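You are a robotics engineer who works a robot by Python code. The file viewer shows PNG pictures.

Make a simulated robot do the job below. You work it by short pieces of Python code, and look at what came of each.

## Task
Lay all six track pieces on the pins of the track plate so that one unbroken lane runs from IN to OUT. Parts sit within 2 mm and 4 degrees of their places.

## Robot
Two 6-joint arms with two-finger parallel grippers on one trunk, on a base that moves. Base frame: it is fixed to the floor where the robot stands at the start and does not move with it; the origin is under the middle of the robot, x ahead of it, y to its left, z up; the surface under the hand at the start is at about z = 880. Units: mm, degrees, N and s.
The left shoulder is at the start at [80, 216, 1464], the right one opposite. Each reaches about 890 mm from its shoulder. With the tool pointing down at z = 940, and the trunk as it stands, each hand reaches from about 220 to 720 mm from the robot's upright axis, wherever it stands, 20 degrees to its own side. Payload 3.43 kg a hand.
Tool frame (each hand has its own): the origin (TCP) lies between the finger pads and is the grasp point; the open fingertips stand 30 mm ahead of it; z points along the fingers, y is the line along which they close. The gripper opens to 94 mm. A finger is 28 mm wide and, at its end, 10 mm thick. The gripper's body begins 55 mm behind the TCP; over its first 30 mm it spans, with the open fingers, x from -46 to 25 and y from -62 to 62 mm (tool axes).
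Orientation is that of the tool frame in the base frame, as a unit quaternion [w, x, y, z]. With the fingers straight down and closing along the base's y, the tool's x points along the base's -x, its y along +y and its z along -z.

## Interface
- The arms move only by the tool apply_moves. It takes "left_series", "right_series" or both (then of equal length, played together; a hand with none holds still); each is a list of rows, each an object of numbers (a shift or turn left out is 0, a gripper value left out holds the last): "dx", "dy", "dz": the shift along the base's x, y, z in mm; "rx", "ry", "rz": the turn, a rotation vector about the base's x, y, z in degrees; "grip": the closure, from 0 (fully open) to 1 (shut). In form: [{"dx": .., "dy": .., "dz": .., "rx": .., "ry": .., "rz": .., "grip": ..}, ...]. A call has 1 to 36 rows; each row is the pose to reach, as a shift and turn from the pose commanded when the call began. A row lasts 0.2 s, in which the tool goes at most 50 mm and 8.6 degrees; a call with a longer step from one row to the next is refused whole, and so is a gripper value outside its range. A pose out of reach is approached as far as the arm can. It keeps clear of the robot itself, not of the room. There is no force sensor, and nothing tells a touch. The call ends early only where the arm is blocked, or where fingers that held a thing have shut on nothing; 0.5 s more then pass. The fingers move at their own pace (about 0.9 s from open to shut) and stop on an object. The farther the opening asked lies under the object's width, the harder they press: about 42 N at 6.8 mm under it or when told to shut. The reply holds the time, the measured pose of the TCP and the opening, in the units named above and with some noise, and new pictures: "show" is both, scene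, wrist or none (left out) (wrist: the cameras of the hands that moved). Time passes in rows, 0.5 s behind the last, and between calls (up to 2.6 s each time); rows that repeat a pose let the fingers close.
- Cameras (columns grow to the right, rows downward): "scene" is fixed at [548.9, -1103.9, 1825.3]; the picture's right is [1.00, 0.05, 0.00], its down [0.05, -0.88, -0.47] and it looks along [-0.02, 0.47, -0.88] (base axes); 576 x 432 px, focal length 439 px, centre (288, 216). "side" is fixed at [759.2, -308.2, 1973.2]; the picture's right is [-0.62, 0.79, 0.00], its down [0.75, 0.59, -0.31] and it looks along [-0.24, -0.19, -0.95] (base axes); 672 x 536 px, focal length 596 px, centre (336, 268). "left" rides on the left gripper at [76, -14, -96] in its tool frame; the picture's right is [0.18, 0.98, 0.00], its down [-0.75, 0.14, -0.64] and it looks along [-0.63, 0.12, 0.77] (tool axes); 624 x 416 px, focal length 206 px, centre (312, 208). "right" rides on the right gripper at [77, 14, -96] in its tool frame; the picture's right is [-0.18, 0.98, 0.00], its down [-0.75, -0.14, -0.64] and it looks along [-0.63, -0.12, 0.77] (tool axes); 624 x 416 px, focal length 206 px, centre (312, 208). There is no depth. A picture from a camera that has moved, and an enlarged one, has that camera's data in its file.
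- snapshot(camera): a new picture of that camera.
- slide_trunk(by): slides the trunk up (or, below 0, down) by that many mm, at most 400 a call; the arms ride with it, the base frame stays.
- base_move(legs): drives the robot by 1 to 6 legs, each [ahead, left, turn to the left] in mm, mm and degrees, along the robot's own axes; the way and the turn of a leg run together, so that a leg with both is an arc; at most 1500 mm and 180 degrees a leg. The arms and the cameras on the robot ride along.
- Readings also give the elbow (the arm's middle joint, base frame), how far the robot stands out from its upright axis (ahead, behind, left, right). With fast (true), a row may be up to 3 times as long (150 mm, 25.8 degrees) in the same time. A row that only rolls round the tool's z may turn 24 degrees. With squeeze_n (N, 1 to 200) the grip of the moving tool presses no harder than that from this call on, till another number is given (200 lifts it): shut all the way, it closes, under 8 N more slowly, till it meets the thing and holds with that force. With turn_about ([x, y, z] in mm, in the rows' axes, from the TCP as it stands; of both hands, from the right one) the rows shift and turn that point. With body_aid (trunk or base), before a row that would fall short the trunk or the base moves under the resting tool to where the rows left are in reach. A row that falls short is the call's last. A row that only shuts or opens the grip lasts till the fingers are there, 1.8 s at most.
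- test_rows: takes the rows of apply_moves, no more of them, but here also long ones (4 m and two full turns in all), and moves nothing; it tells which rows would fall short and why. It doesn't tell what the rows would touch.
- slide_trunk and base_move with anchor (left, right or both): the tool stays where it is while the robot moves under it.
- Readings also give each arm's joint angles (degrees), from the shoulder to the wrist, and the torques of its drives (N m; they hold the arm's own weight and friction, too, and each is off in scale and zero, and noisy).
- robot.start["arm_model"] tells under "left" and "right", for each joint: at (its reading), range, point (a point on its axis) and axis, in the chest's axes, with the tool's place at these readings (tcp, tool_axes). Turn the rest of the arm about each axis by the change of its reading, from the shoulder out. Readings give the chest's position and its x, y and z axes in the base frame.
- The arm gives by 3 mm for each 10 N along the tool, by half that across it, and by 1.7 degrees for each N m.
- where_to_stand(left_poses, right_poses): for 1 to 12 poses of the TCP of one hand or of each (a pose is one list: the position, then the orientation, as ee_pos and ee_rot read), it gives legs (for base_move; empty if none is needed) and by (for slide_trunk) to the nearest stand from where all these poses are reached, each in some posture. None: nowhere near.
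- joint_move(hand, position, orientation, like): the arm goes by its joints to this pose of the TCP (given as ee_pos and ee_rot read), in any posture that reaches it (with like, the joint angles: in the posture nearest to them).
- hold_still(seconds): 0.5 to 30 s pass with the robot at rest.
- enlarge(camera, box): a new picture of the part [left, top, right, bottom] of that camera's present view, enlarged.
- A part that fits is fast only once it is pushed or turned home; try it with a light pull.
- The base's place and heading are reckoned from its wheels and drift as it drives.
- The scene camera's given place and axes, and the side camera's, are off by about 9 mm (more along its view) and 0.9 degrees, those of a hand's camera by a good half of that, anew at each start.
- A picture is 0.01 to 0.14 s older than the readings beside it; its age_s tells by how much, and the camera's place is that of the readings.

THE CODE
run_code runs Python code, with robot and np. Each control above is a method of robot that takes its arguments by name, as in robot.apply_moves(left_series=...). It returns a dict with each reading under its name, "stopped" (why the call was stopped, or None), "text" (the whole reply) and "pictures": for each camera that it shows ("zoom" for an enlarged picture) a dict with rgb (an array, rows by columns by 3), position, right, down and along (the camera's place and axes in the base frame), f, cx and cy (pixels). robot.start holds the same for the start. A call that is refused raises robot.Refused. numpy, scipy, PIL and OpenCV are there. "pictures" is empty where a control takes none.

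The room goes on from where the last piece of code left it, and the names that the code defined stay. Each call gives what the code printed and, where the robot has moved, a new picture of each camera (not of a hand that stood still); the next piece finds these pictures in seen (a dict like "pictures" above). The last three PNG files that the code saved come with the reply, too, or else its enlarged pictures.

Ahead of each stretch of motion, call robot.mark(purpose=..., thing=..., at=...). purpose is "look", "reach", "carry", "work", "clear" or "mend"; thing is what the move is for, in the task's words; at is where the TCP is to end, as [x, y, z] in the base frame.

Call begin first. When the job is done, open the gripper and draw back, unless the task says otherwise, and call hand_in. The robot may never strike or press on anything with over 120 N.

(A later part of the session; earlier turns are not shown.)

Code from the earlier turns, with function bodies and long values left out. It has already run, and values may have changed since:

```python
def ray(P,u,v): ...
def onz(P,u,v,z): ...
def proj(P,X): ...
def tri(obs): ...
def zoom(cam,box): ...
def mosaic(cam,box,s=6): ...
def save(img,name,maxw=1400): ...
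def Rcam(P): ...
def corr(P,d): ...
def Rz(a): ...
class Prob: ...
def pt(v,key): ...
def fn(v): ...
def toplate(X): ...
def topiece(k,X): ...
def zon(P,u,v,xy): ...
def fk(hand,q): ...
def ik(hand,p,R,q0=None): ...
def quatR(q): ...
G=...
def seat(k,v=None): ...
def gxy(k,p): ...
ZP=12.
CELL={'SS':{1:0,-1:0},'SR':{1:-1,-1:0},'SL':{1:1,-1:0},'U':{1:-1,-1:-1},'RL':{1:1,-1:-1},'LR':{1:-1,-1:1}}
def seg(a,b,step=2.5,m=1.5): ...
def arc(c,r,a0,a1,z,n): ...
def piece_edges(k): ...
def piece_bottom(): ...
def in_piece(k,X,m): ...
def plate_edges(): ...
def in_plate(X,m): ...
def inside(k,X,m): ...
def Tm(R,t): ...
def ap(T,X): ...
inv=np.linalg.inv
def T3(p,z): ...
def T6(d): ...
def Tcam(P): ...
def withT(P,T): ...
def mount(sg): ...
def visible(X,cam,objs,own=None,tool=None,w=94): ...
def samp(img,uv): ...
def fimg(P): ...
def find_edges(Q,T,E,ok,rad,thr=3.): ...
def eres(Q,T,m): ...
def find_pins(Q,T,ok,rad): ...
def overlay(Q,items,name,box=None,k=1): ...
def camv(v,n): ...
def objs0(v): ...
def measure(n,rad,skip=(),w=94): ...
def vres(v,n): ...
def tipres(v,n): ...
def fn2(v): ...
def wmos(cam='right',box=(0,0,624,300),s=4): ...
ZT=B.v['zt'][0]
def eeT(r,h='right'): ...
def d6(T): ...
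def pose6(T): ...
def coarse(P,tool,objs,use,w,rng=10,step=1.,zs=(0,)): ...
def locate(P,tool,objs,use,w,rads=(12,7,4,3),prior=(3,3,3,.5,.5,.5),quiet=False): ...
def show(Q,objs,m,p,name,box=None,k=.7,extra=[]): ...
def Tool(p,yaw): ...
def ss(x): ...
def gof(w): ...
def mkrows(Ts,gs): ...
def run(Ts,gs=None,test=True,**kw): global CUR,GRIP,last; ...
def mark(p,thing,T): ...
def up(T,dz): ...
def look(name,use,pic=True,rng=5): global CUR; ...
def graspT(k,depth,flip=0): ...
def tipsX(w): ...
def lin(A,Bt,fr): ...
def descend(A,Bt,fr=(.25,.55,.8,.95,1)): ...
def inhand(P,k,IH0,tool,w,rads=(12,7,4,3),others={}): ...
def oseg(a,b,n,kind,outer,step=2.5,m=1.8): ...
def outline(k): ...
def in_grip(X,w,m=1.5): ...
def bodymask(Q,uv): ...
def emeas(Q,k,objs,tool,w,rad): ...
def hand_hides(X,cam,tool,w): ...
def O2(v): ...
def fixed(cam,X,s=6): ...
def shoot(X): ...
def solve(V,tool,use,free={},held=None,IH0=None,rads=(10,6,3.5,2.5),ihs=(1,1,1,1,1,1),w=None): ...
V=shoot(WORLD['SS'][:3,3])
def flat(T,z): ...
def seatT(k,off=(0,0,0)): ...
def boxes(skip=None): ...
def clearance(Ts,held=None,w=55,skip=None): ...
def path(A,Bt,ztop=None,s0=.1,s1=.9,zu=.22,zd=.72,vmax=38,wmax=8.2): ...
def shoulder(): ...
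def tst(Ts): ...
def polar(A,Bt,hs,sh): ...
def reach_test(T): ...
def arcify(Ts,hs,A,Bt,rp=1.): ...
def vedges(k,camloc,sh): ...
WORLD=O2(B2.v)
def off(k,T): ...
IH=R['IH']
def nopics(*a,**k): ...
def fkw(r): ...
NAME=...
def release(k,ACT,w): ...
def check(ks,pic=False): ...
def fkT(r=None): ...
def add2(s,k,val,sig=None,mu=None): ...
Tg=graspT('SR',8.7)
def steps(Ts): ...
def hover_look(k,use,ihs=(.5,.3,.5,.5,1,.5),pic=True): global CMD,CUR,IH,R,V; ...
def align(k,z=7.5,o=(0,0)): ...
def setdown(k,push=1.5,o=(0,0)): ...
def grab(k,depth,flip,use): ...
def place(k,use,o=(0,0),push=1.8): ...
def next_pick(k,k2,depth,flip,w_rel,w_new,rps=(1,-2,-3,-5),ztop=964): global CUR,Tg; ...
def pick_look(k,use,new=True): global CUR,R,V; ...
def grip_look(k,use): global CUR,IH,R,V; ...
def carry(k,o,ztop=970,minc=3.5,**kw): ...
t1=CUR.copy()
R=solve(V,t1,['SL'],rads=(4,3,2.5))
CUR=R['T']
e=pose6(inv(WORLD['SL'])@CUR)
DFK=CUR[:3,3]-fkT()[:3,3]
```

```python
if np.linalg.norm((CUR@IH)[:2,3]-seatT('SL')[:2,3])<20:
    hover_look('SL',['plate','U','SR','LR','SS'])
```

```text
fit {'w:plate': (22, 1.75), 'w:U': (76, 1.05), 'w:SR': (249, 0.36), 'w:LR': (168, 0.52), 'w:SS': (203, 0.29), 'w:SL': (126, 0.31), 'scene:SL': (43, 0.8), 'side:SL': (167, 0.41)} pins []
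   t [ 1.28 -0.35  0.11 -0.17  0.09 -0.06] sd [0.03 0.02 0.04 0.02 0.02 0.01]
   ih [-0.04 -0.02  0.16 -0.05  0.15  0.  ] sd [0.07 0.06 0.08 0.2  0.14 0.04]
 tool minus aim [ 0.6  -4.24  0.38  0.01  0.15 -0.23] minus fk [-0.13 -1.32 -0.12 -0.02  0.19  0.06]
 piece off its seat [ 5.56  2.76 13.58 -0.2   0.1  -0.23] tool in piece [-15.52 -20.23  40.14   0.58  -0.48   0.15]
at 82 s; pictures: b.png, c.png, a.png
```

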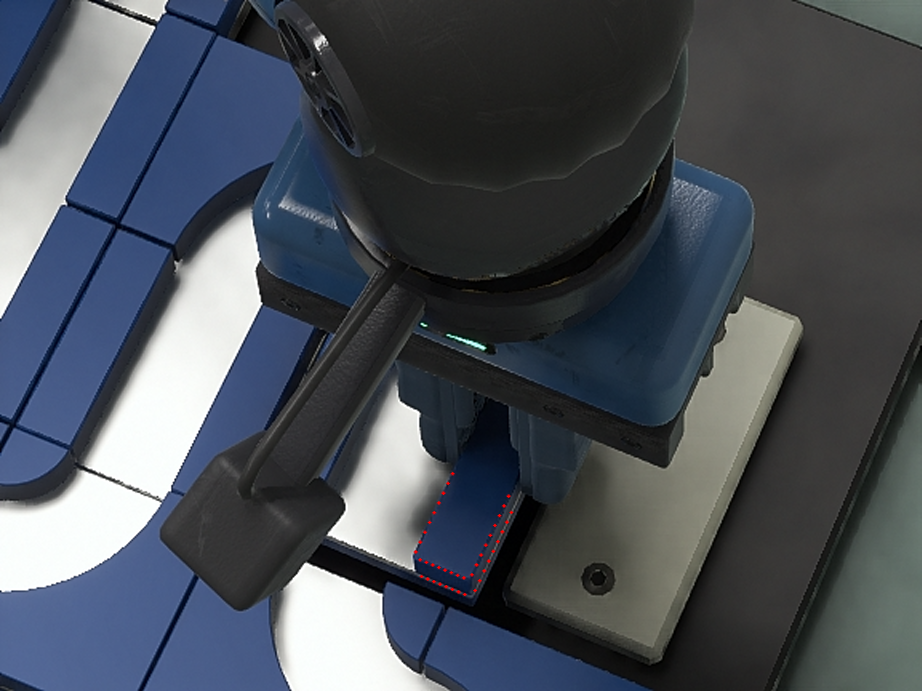

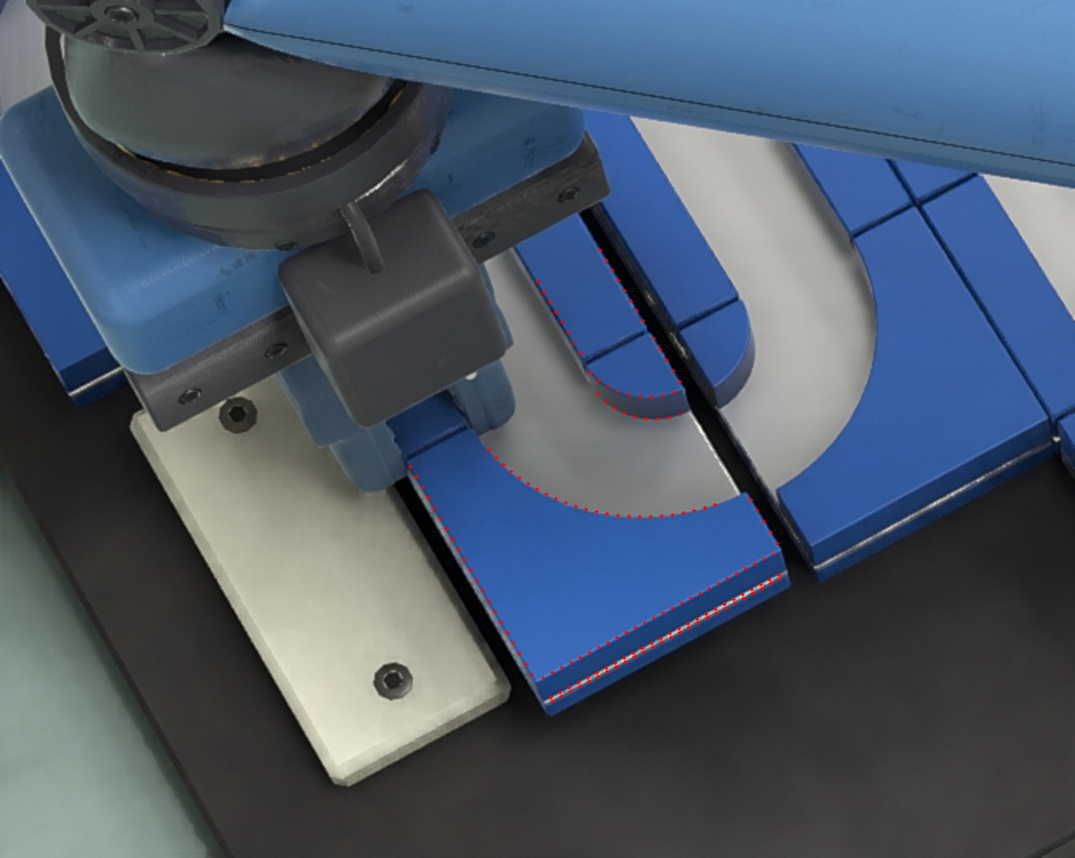

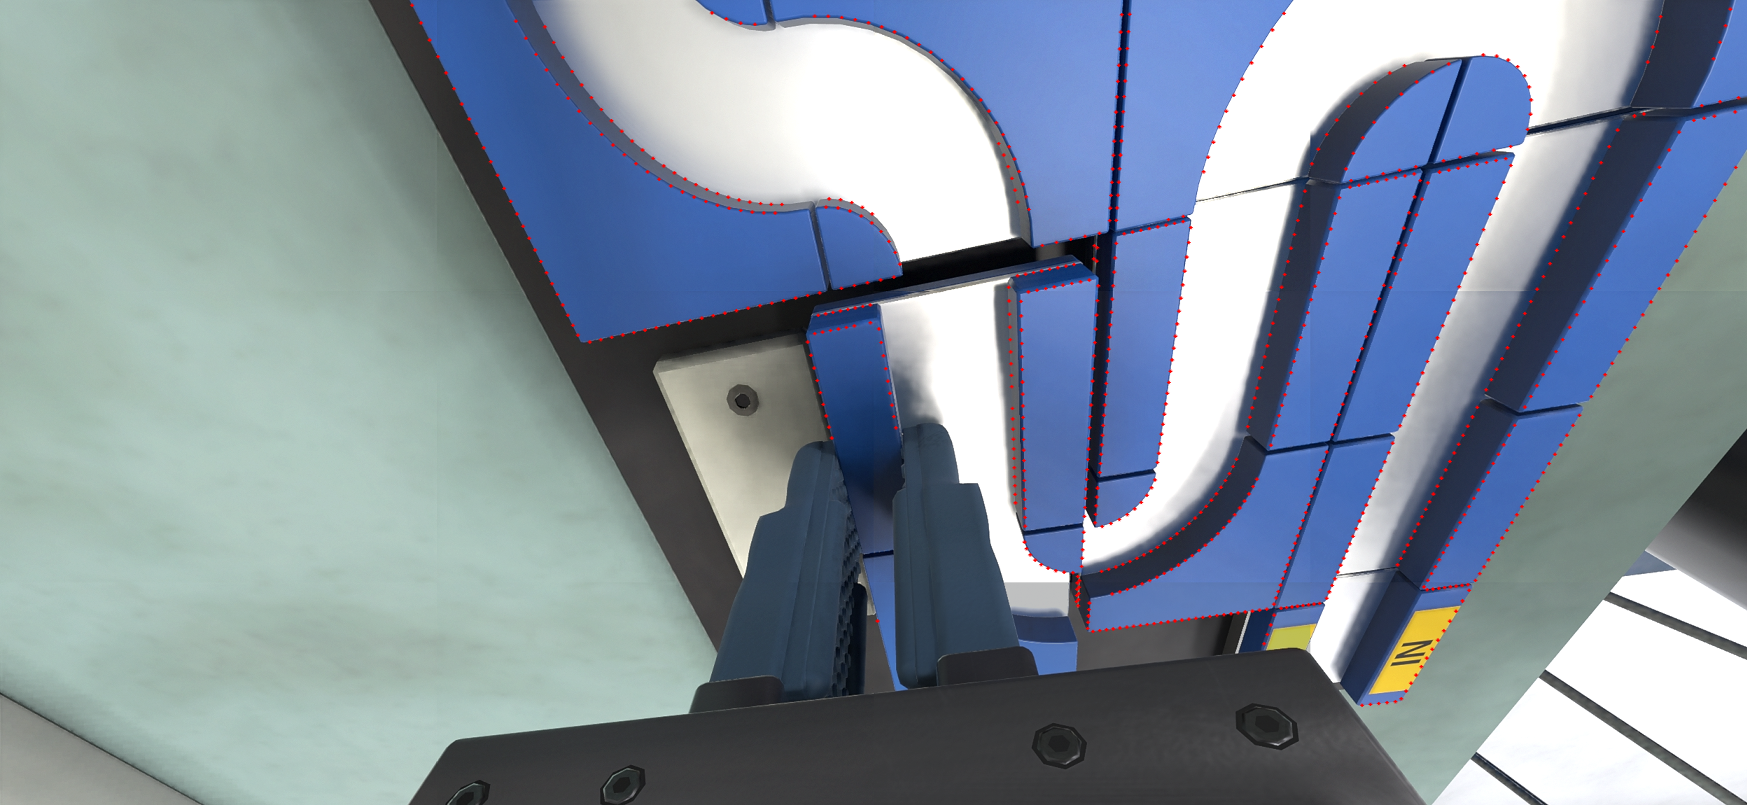

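```python
place('SL',['plate','U','SR','LR','SS'],(.4,.6))
```

```text
3 rows; stopped None t 83.3 aim [ 501.46 -760.99  939.17    0.66    0.37   69.19] ee [ 500.1  -758.9   939.6     0.6     0.55   68.49] w 13.8 
 q [72.1, 6.2, 0.0, 96.8, -0.1, -103.8, -124.6] tq [-0.4, 10.22, 0.68, 8.28, -0.19, 0.05, -0.02] trunk [-796.0, 44.0]
 fit {'w:plate': (18, 1.9), 'w:U': (80, 1.09), 'w:SR': (203, 0.33), 'w:LR': (168, 0.46), 'w:SS': (205, 0.3), 'w:SL': (125, 0.47), 'scene:SL': (43, 0.59), 'side:SL': (167, 0.36)} pins []
   t [ 1.48 -0.4  -0.21 -0.14  0.08 -0.05] sd [0.02 0.02 0.03 0.02 0.02 0.01]
   ih [-0.13 -0.04  0.08  0.01  0.11 -0.06] sd [0.06 0.05 0.07 0.15 0.13 0.05]
 tool minus aim [ 0.68  1.11 -0.18 -0.16  0.12 -0.24] minus fk [-0.16 -1.53  0.2  -0.03  0.16  0.05]
 piece off its seat [ 0.7   1.7   7.47 -0.31  0.07 -0.3 ] tool in piece [-15.46 -20.19  40.03   0.56  -0.59   0.21]
at 83 s; pictures: scene, right, side, a.png
```

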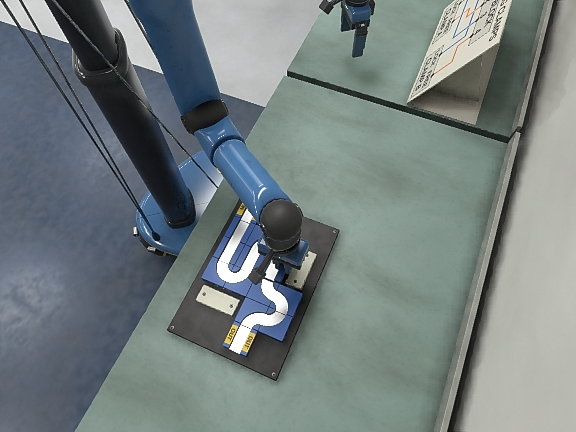

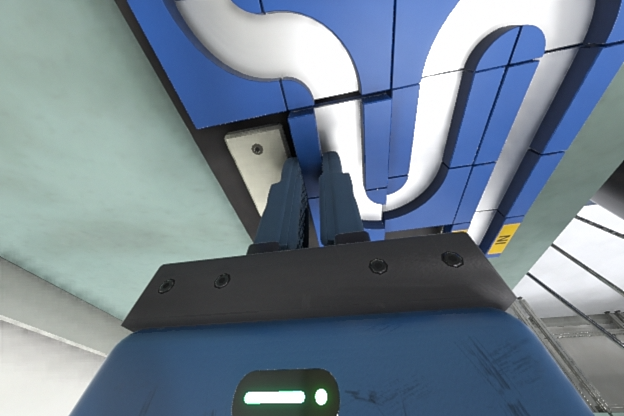

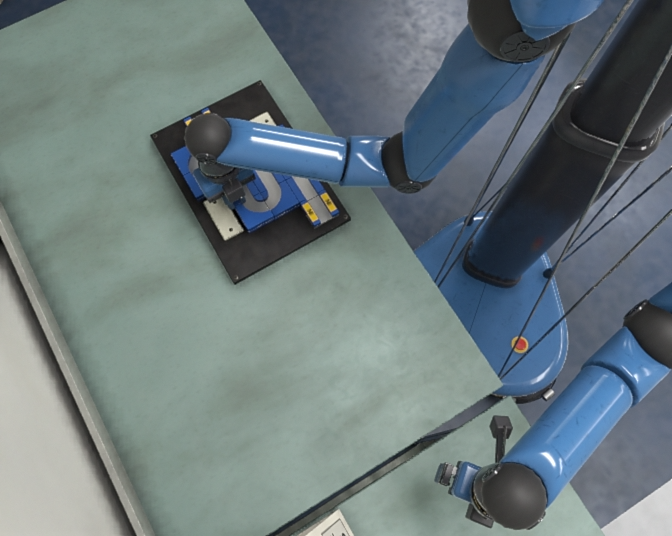

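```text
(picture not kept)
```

```python
Ts=[seatT('SL',o)@inv(IH) for o in[(.2,.5,7.3),(.05,.15,6.6),(.05,.15,5.2),(.05,.15,3),(.05,.15,1),(.05,.15,-.9),(.05,.15,-1.8)]]
run(Ts);hover_look('SL',['plate','U','SR','LR','SS'],ihs=(.3,.2,.3,.3,.6,.3))
```

```text
7 rows; stopped None t 84.8 aim [ 500.96 -761.21  929.67    0.76    0.31   69.25] ee [ 499.9  -761.5   932.5     0.76    0.52   68.97] w 13.8 
 q [72.4, 6.5, 0.0, 95.1, 0.0, -102.6, -125.3] tq [-0.86, 8.7, 0.07, 5.64, -0.21, 0.37, 0.01] trunk [-796.0, 44.0]
 fit {'w:plate': (15, 1.72), 'w:U': (80, 0.92), 'w:SR': (204, 0.42), 'w:LR': (172, 0.37), 'w:SS': (189, 0.33), 'w:SL': (110, 0.41), 'scene:SL': (34, 0.52), 'side:SL': (167, 0.4)} pins []
   t [ 1.16  0.33 -0.86 -0.14  0.15 -0.12] sd [0.02 0.02 0.03 0.02 0.02 0.01]
   ih [ 0.08  0.01 -0.02 -0.03 -0.09  0.05] sd [0.08 0.05 0.08 0.19 0.14 0.05]
 tool minus aim [ 0.29 -0.66  2.62 -0.1   0.23  0.19] minus fk [-0.71 -0.98  0.86 -0.09  0.19  0.12]
 piece off its seat [ 0.37 -0.48  0.82 -0.08  0.15  0.25] tool in piece [-15.49 -20.21  40.06   0.59  -0.5    0.16]
at 85 s; pictures: scene, right, side, b.png, c.png, a.png
```

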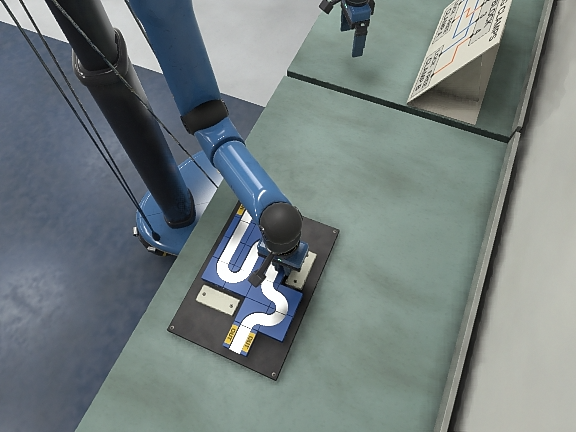

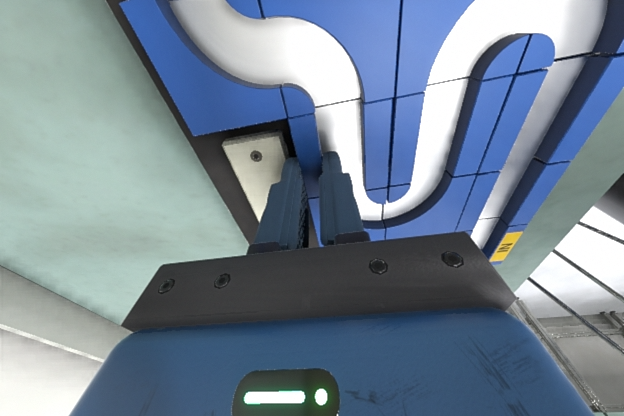

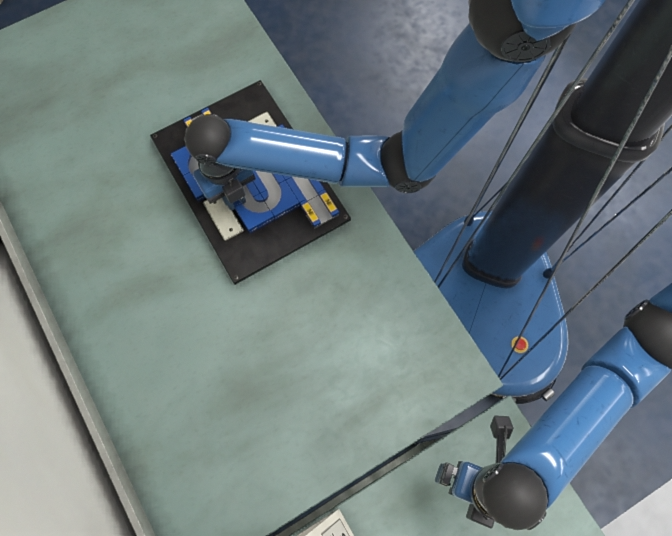

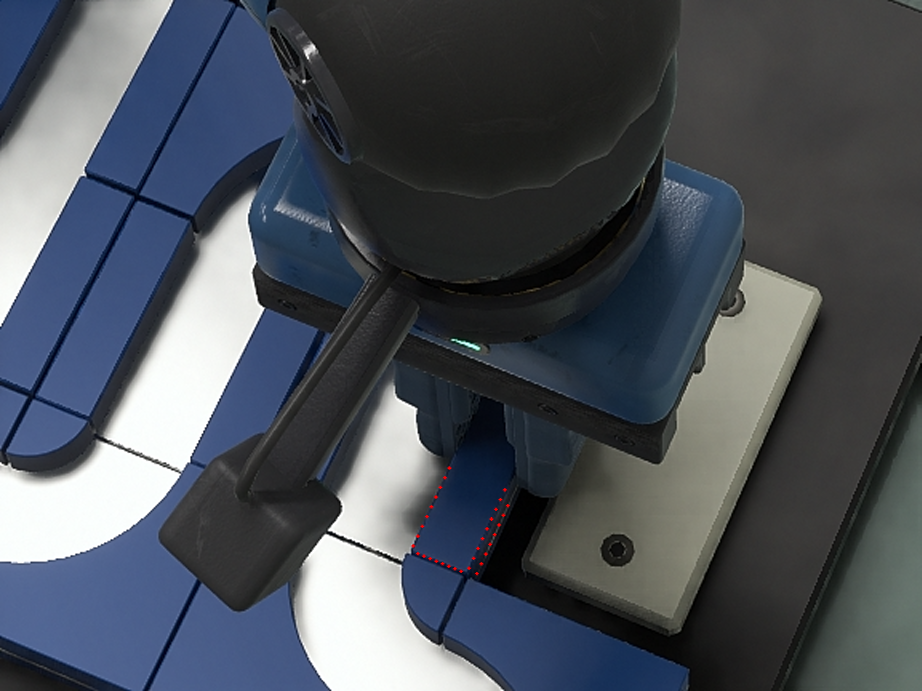

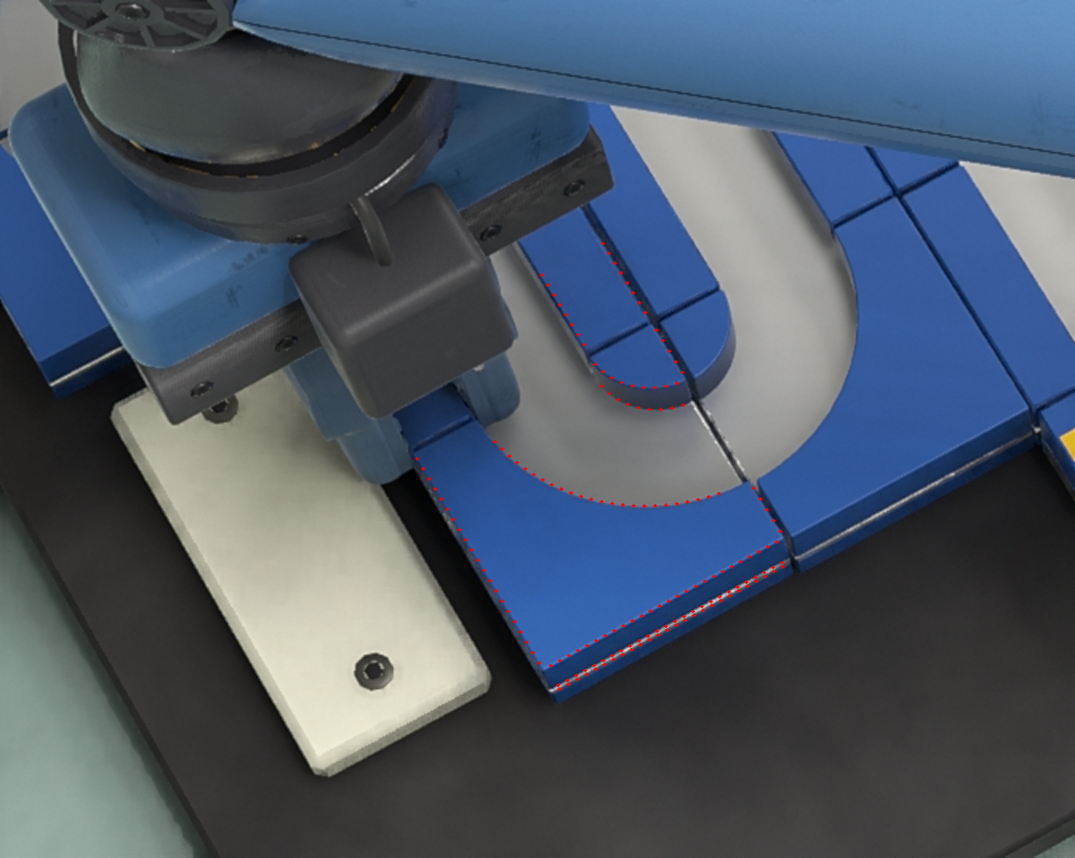

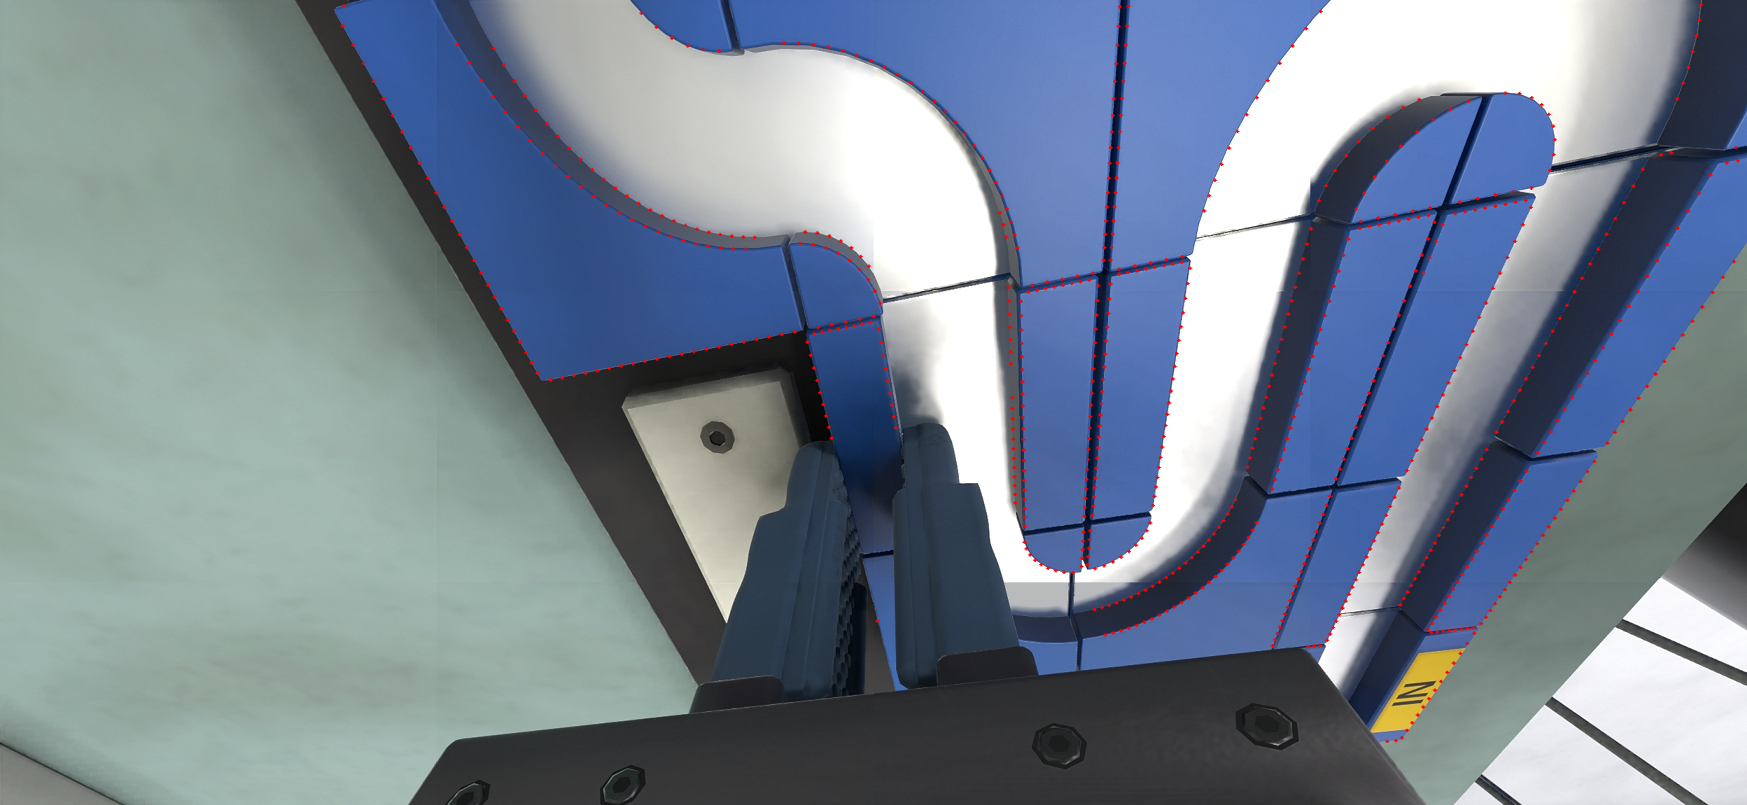

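```python
WORLD['SL']=flat(R['O']['SL'],ZT+ZP+.3)
ACT=R['T'].copy();CUR=up(ACT,CMD[2,3]-ACT[2,3])
Te=Tool([590,-520,984],69)
Ts,hs=path(ACT,Te,ztop=975,s0=.15,s1=1.,zu=.26,zd=.4,vmax=42)
tr=tst([ACT]+Ts);print(tr,clearance(Ts,None,27),steps(Ts))
if tr.startswith('every') and steps(Ts)<49:
    mark('clear',NAME['SL'],Te)
    run([ACT,ACT]+Ts,[None,gof(26)]+[gof(26+68*np.clip((i-2)/4,0,1)) for i in range(len(Ts))])
```

```text
every row is in reach [(0.0, 'SL'), (2.6, 'SL'), (19.9, 'SL'), (34.8, 'SL'), (35.0, 'SL'), (41.4, 'SL'), (55.0, 'plate'), (63.5, 'plate'), (84.7, 'plate'), (103.3, 'plate'), (114.6, 'plate')] 40.16496738878851
13 rows; stopped None t 88.2 aim [ 590. -520.  984.    0.    0.   69.] ee [ 589.   -521.9   982.1     0.45   -0.25   68.97] w 94.1 
 q [31.9, -4.1, 0.0, 116.7, 0.4, -112.4, -84.7] tq [0.18, 6.68, 0.4, 7.32, -0.09, 0.06, -0.06] trunk [-796.0, 44.0]
at 88 s; pictures: scene, right, side
```

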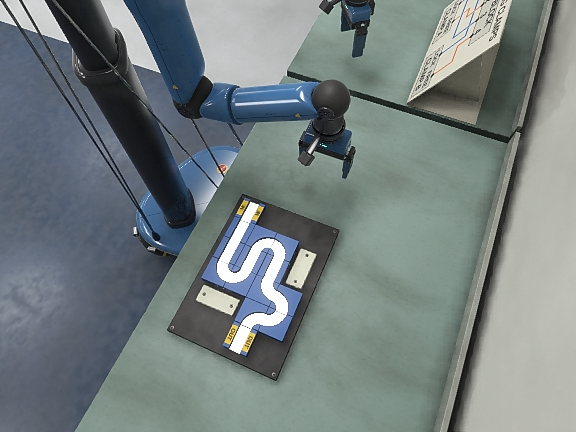

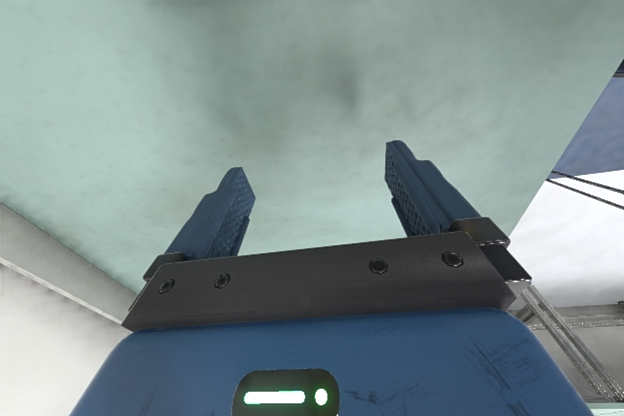

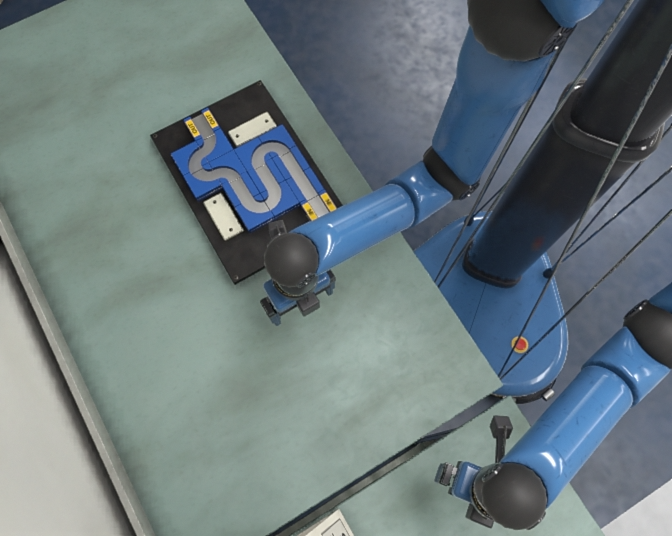

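```python
check(list(CELL))
for cam,name in(('side','a.png'),('scene','b.png')):
    Q=fixed(cam,ap(WORLD['plate'],[84,-84,20]),s=2.8 if cam=='side' else 2.3);overlay(Q,[],name,None,2)
```

```text
SS off seat [ 0.36  0.32  0.38 -0.41 -0.65 -0.05] [(242, 0.16), (227, 0.38)]
SR off seat [ 0.2  -0.3   0.58 -0.13 -0.83  0.05] [(235, 0.21), (211, 0.36)]
SL off seat [ 0.74 -0.38  0.83 -0.67 -0.89  0.22] [(260, 0.4), (221, 0.21)]
U off seat [-0.12  0.16  0.36 -0.31  0.07  0.24] [(235, 0.52), (212, 0.14)]
RL off seat [-0.08  0.32  0.36 -0.2   0.03  0.02] [(230, 0.25), (186, 0.14)]
LR off seat [-0.05  0.42  0.37  0.01  0.14 -0.02] [(190, 0.34), (254, 0.32)]
at 88 s; pictures: a.png, b.png
```

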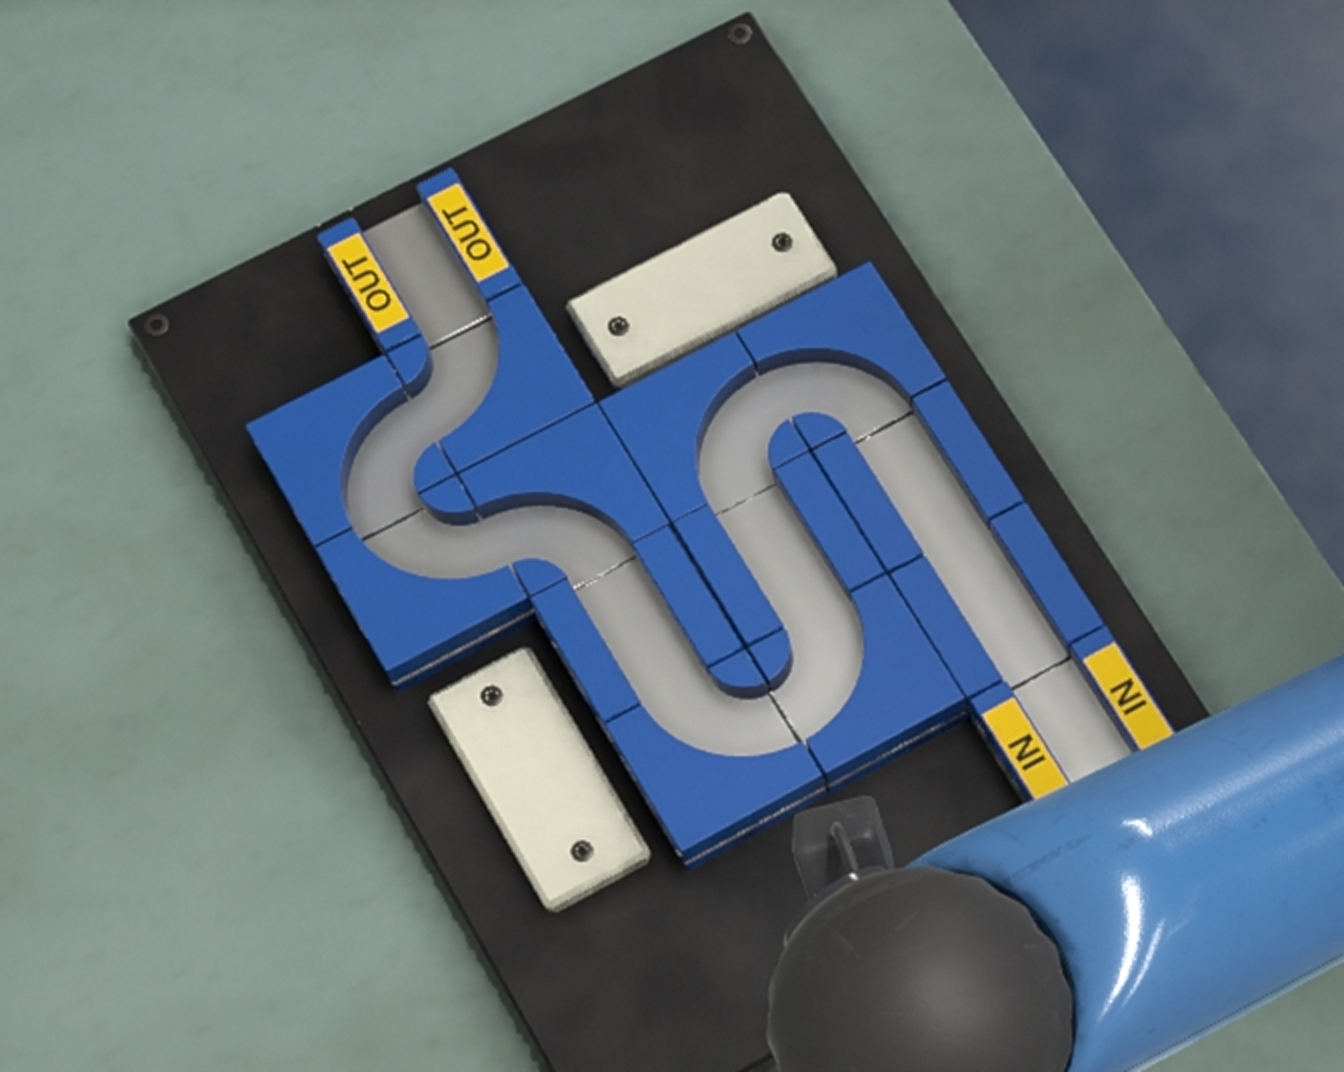

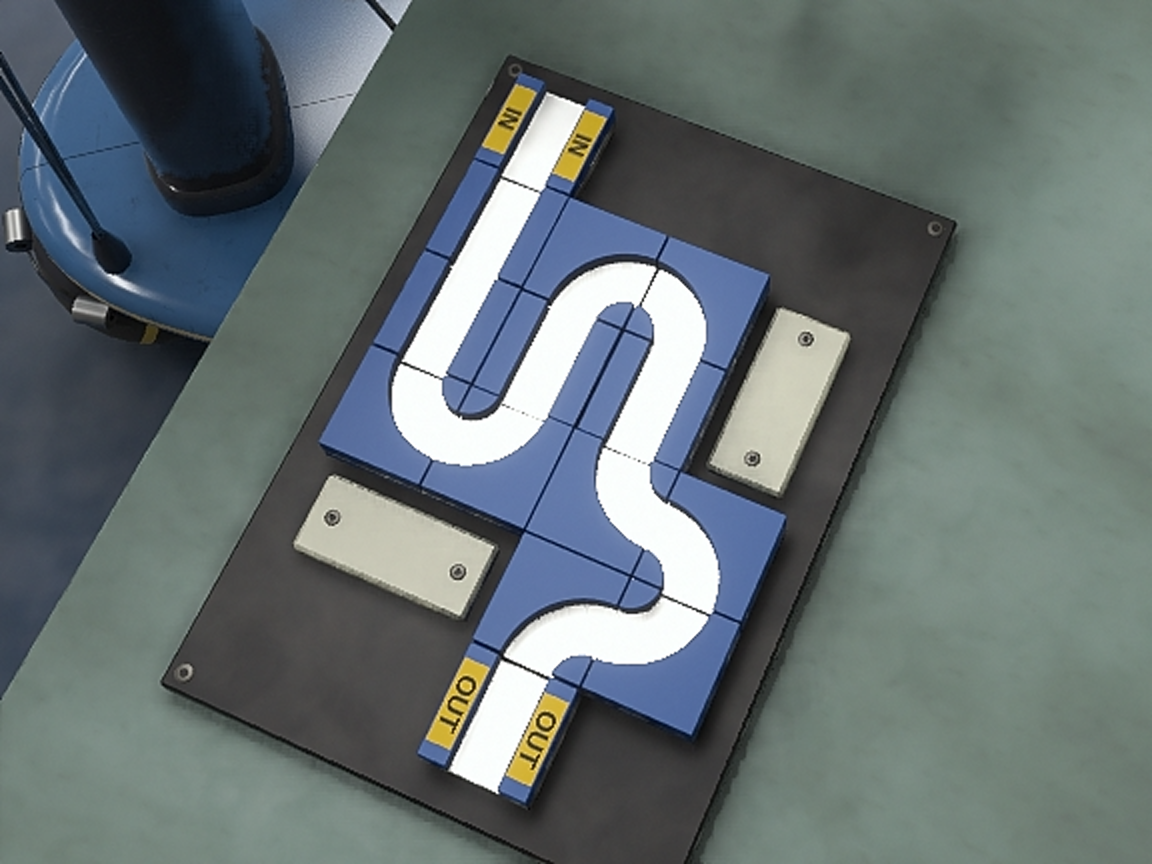

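Request:
hand_in()

```text
Handed in.
```

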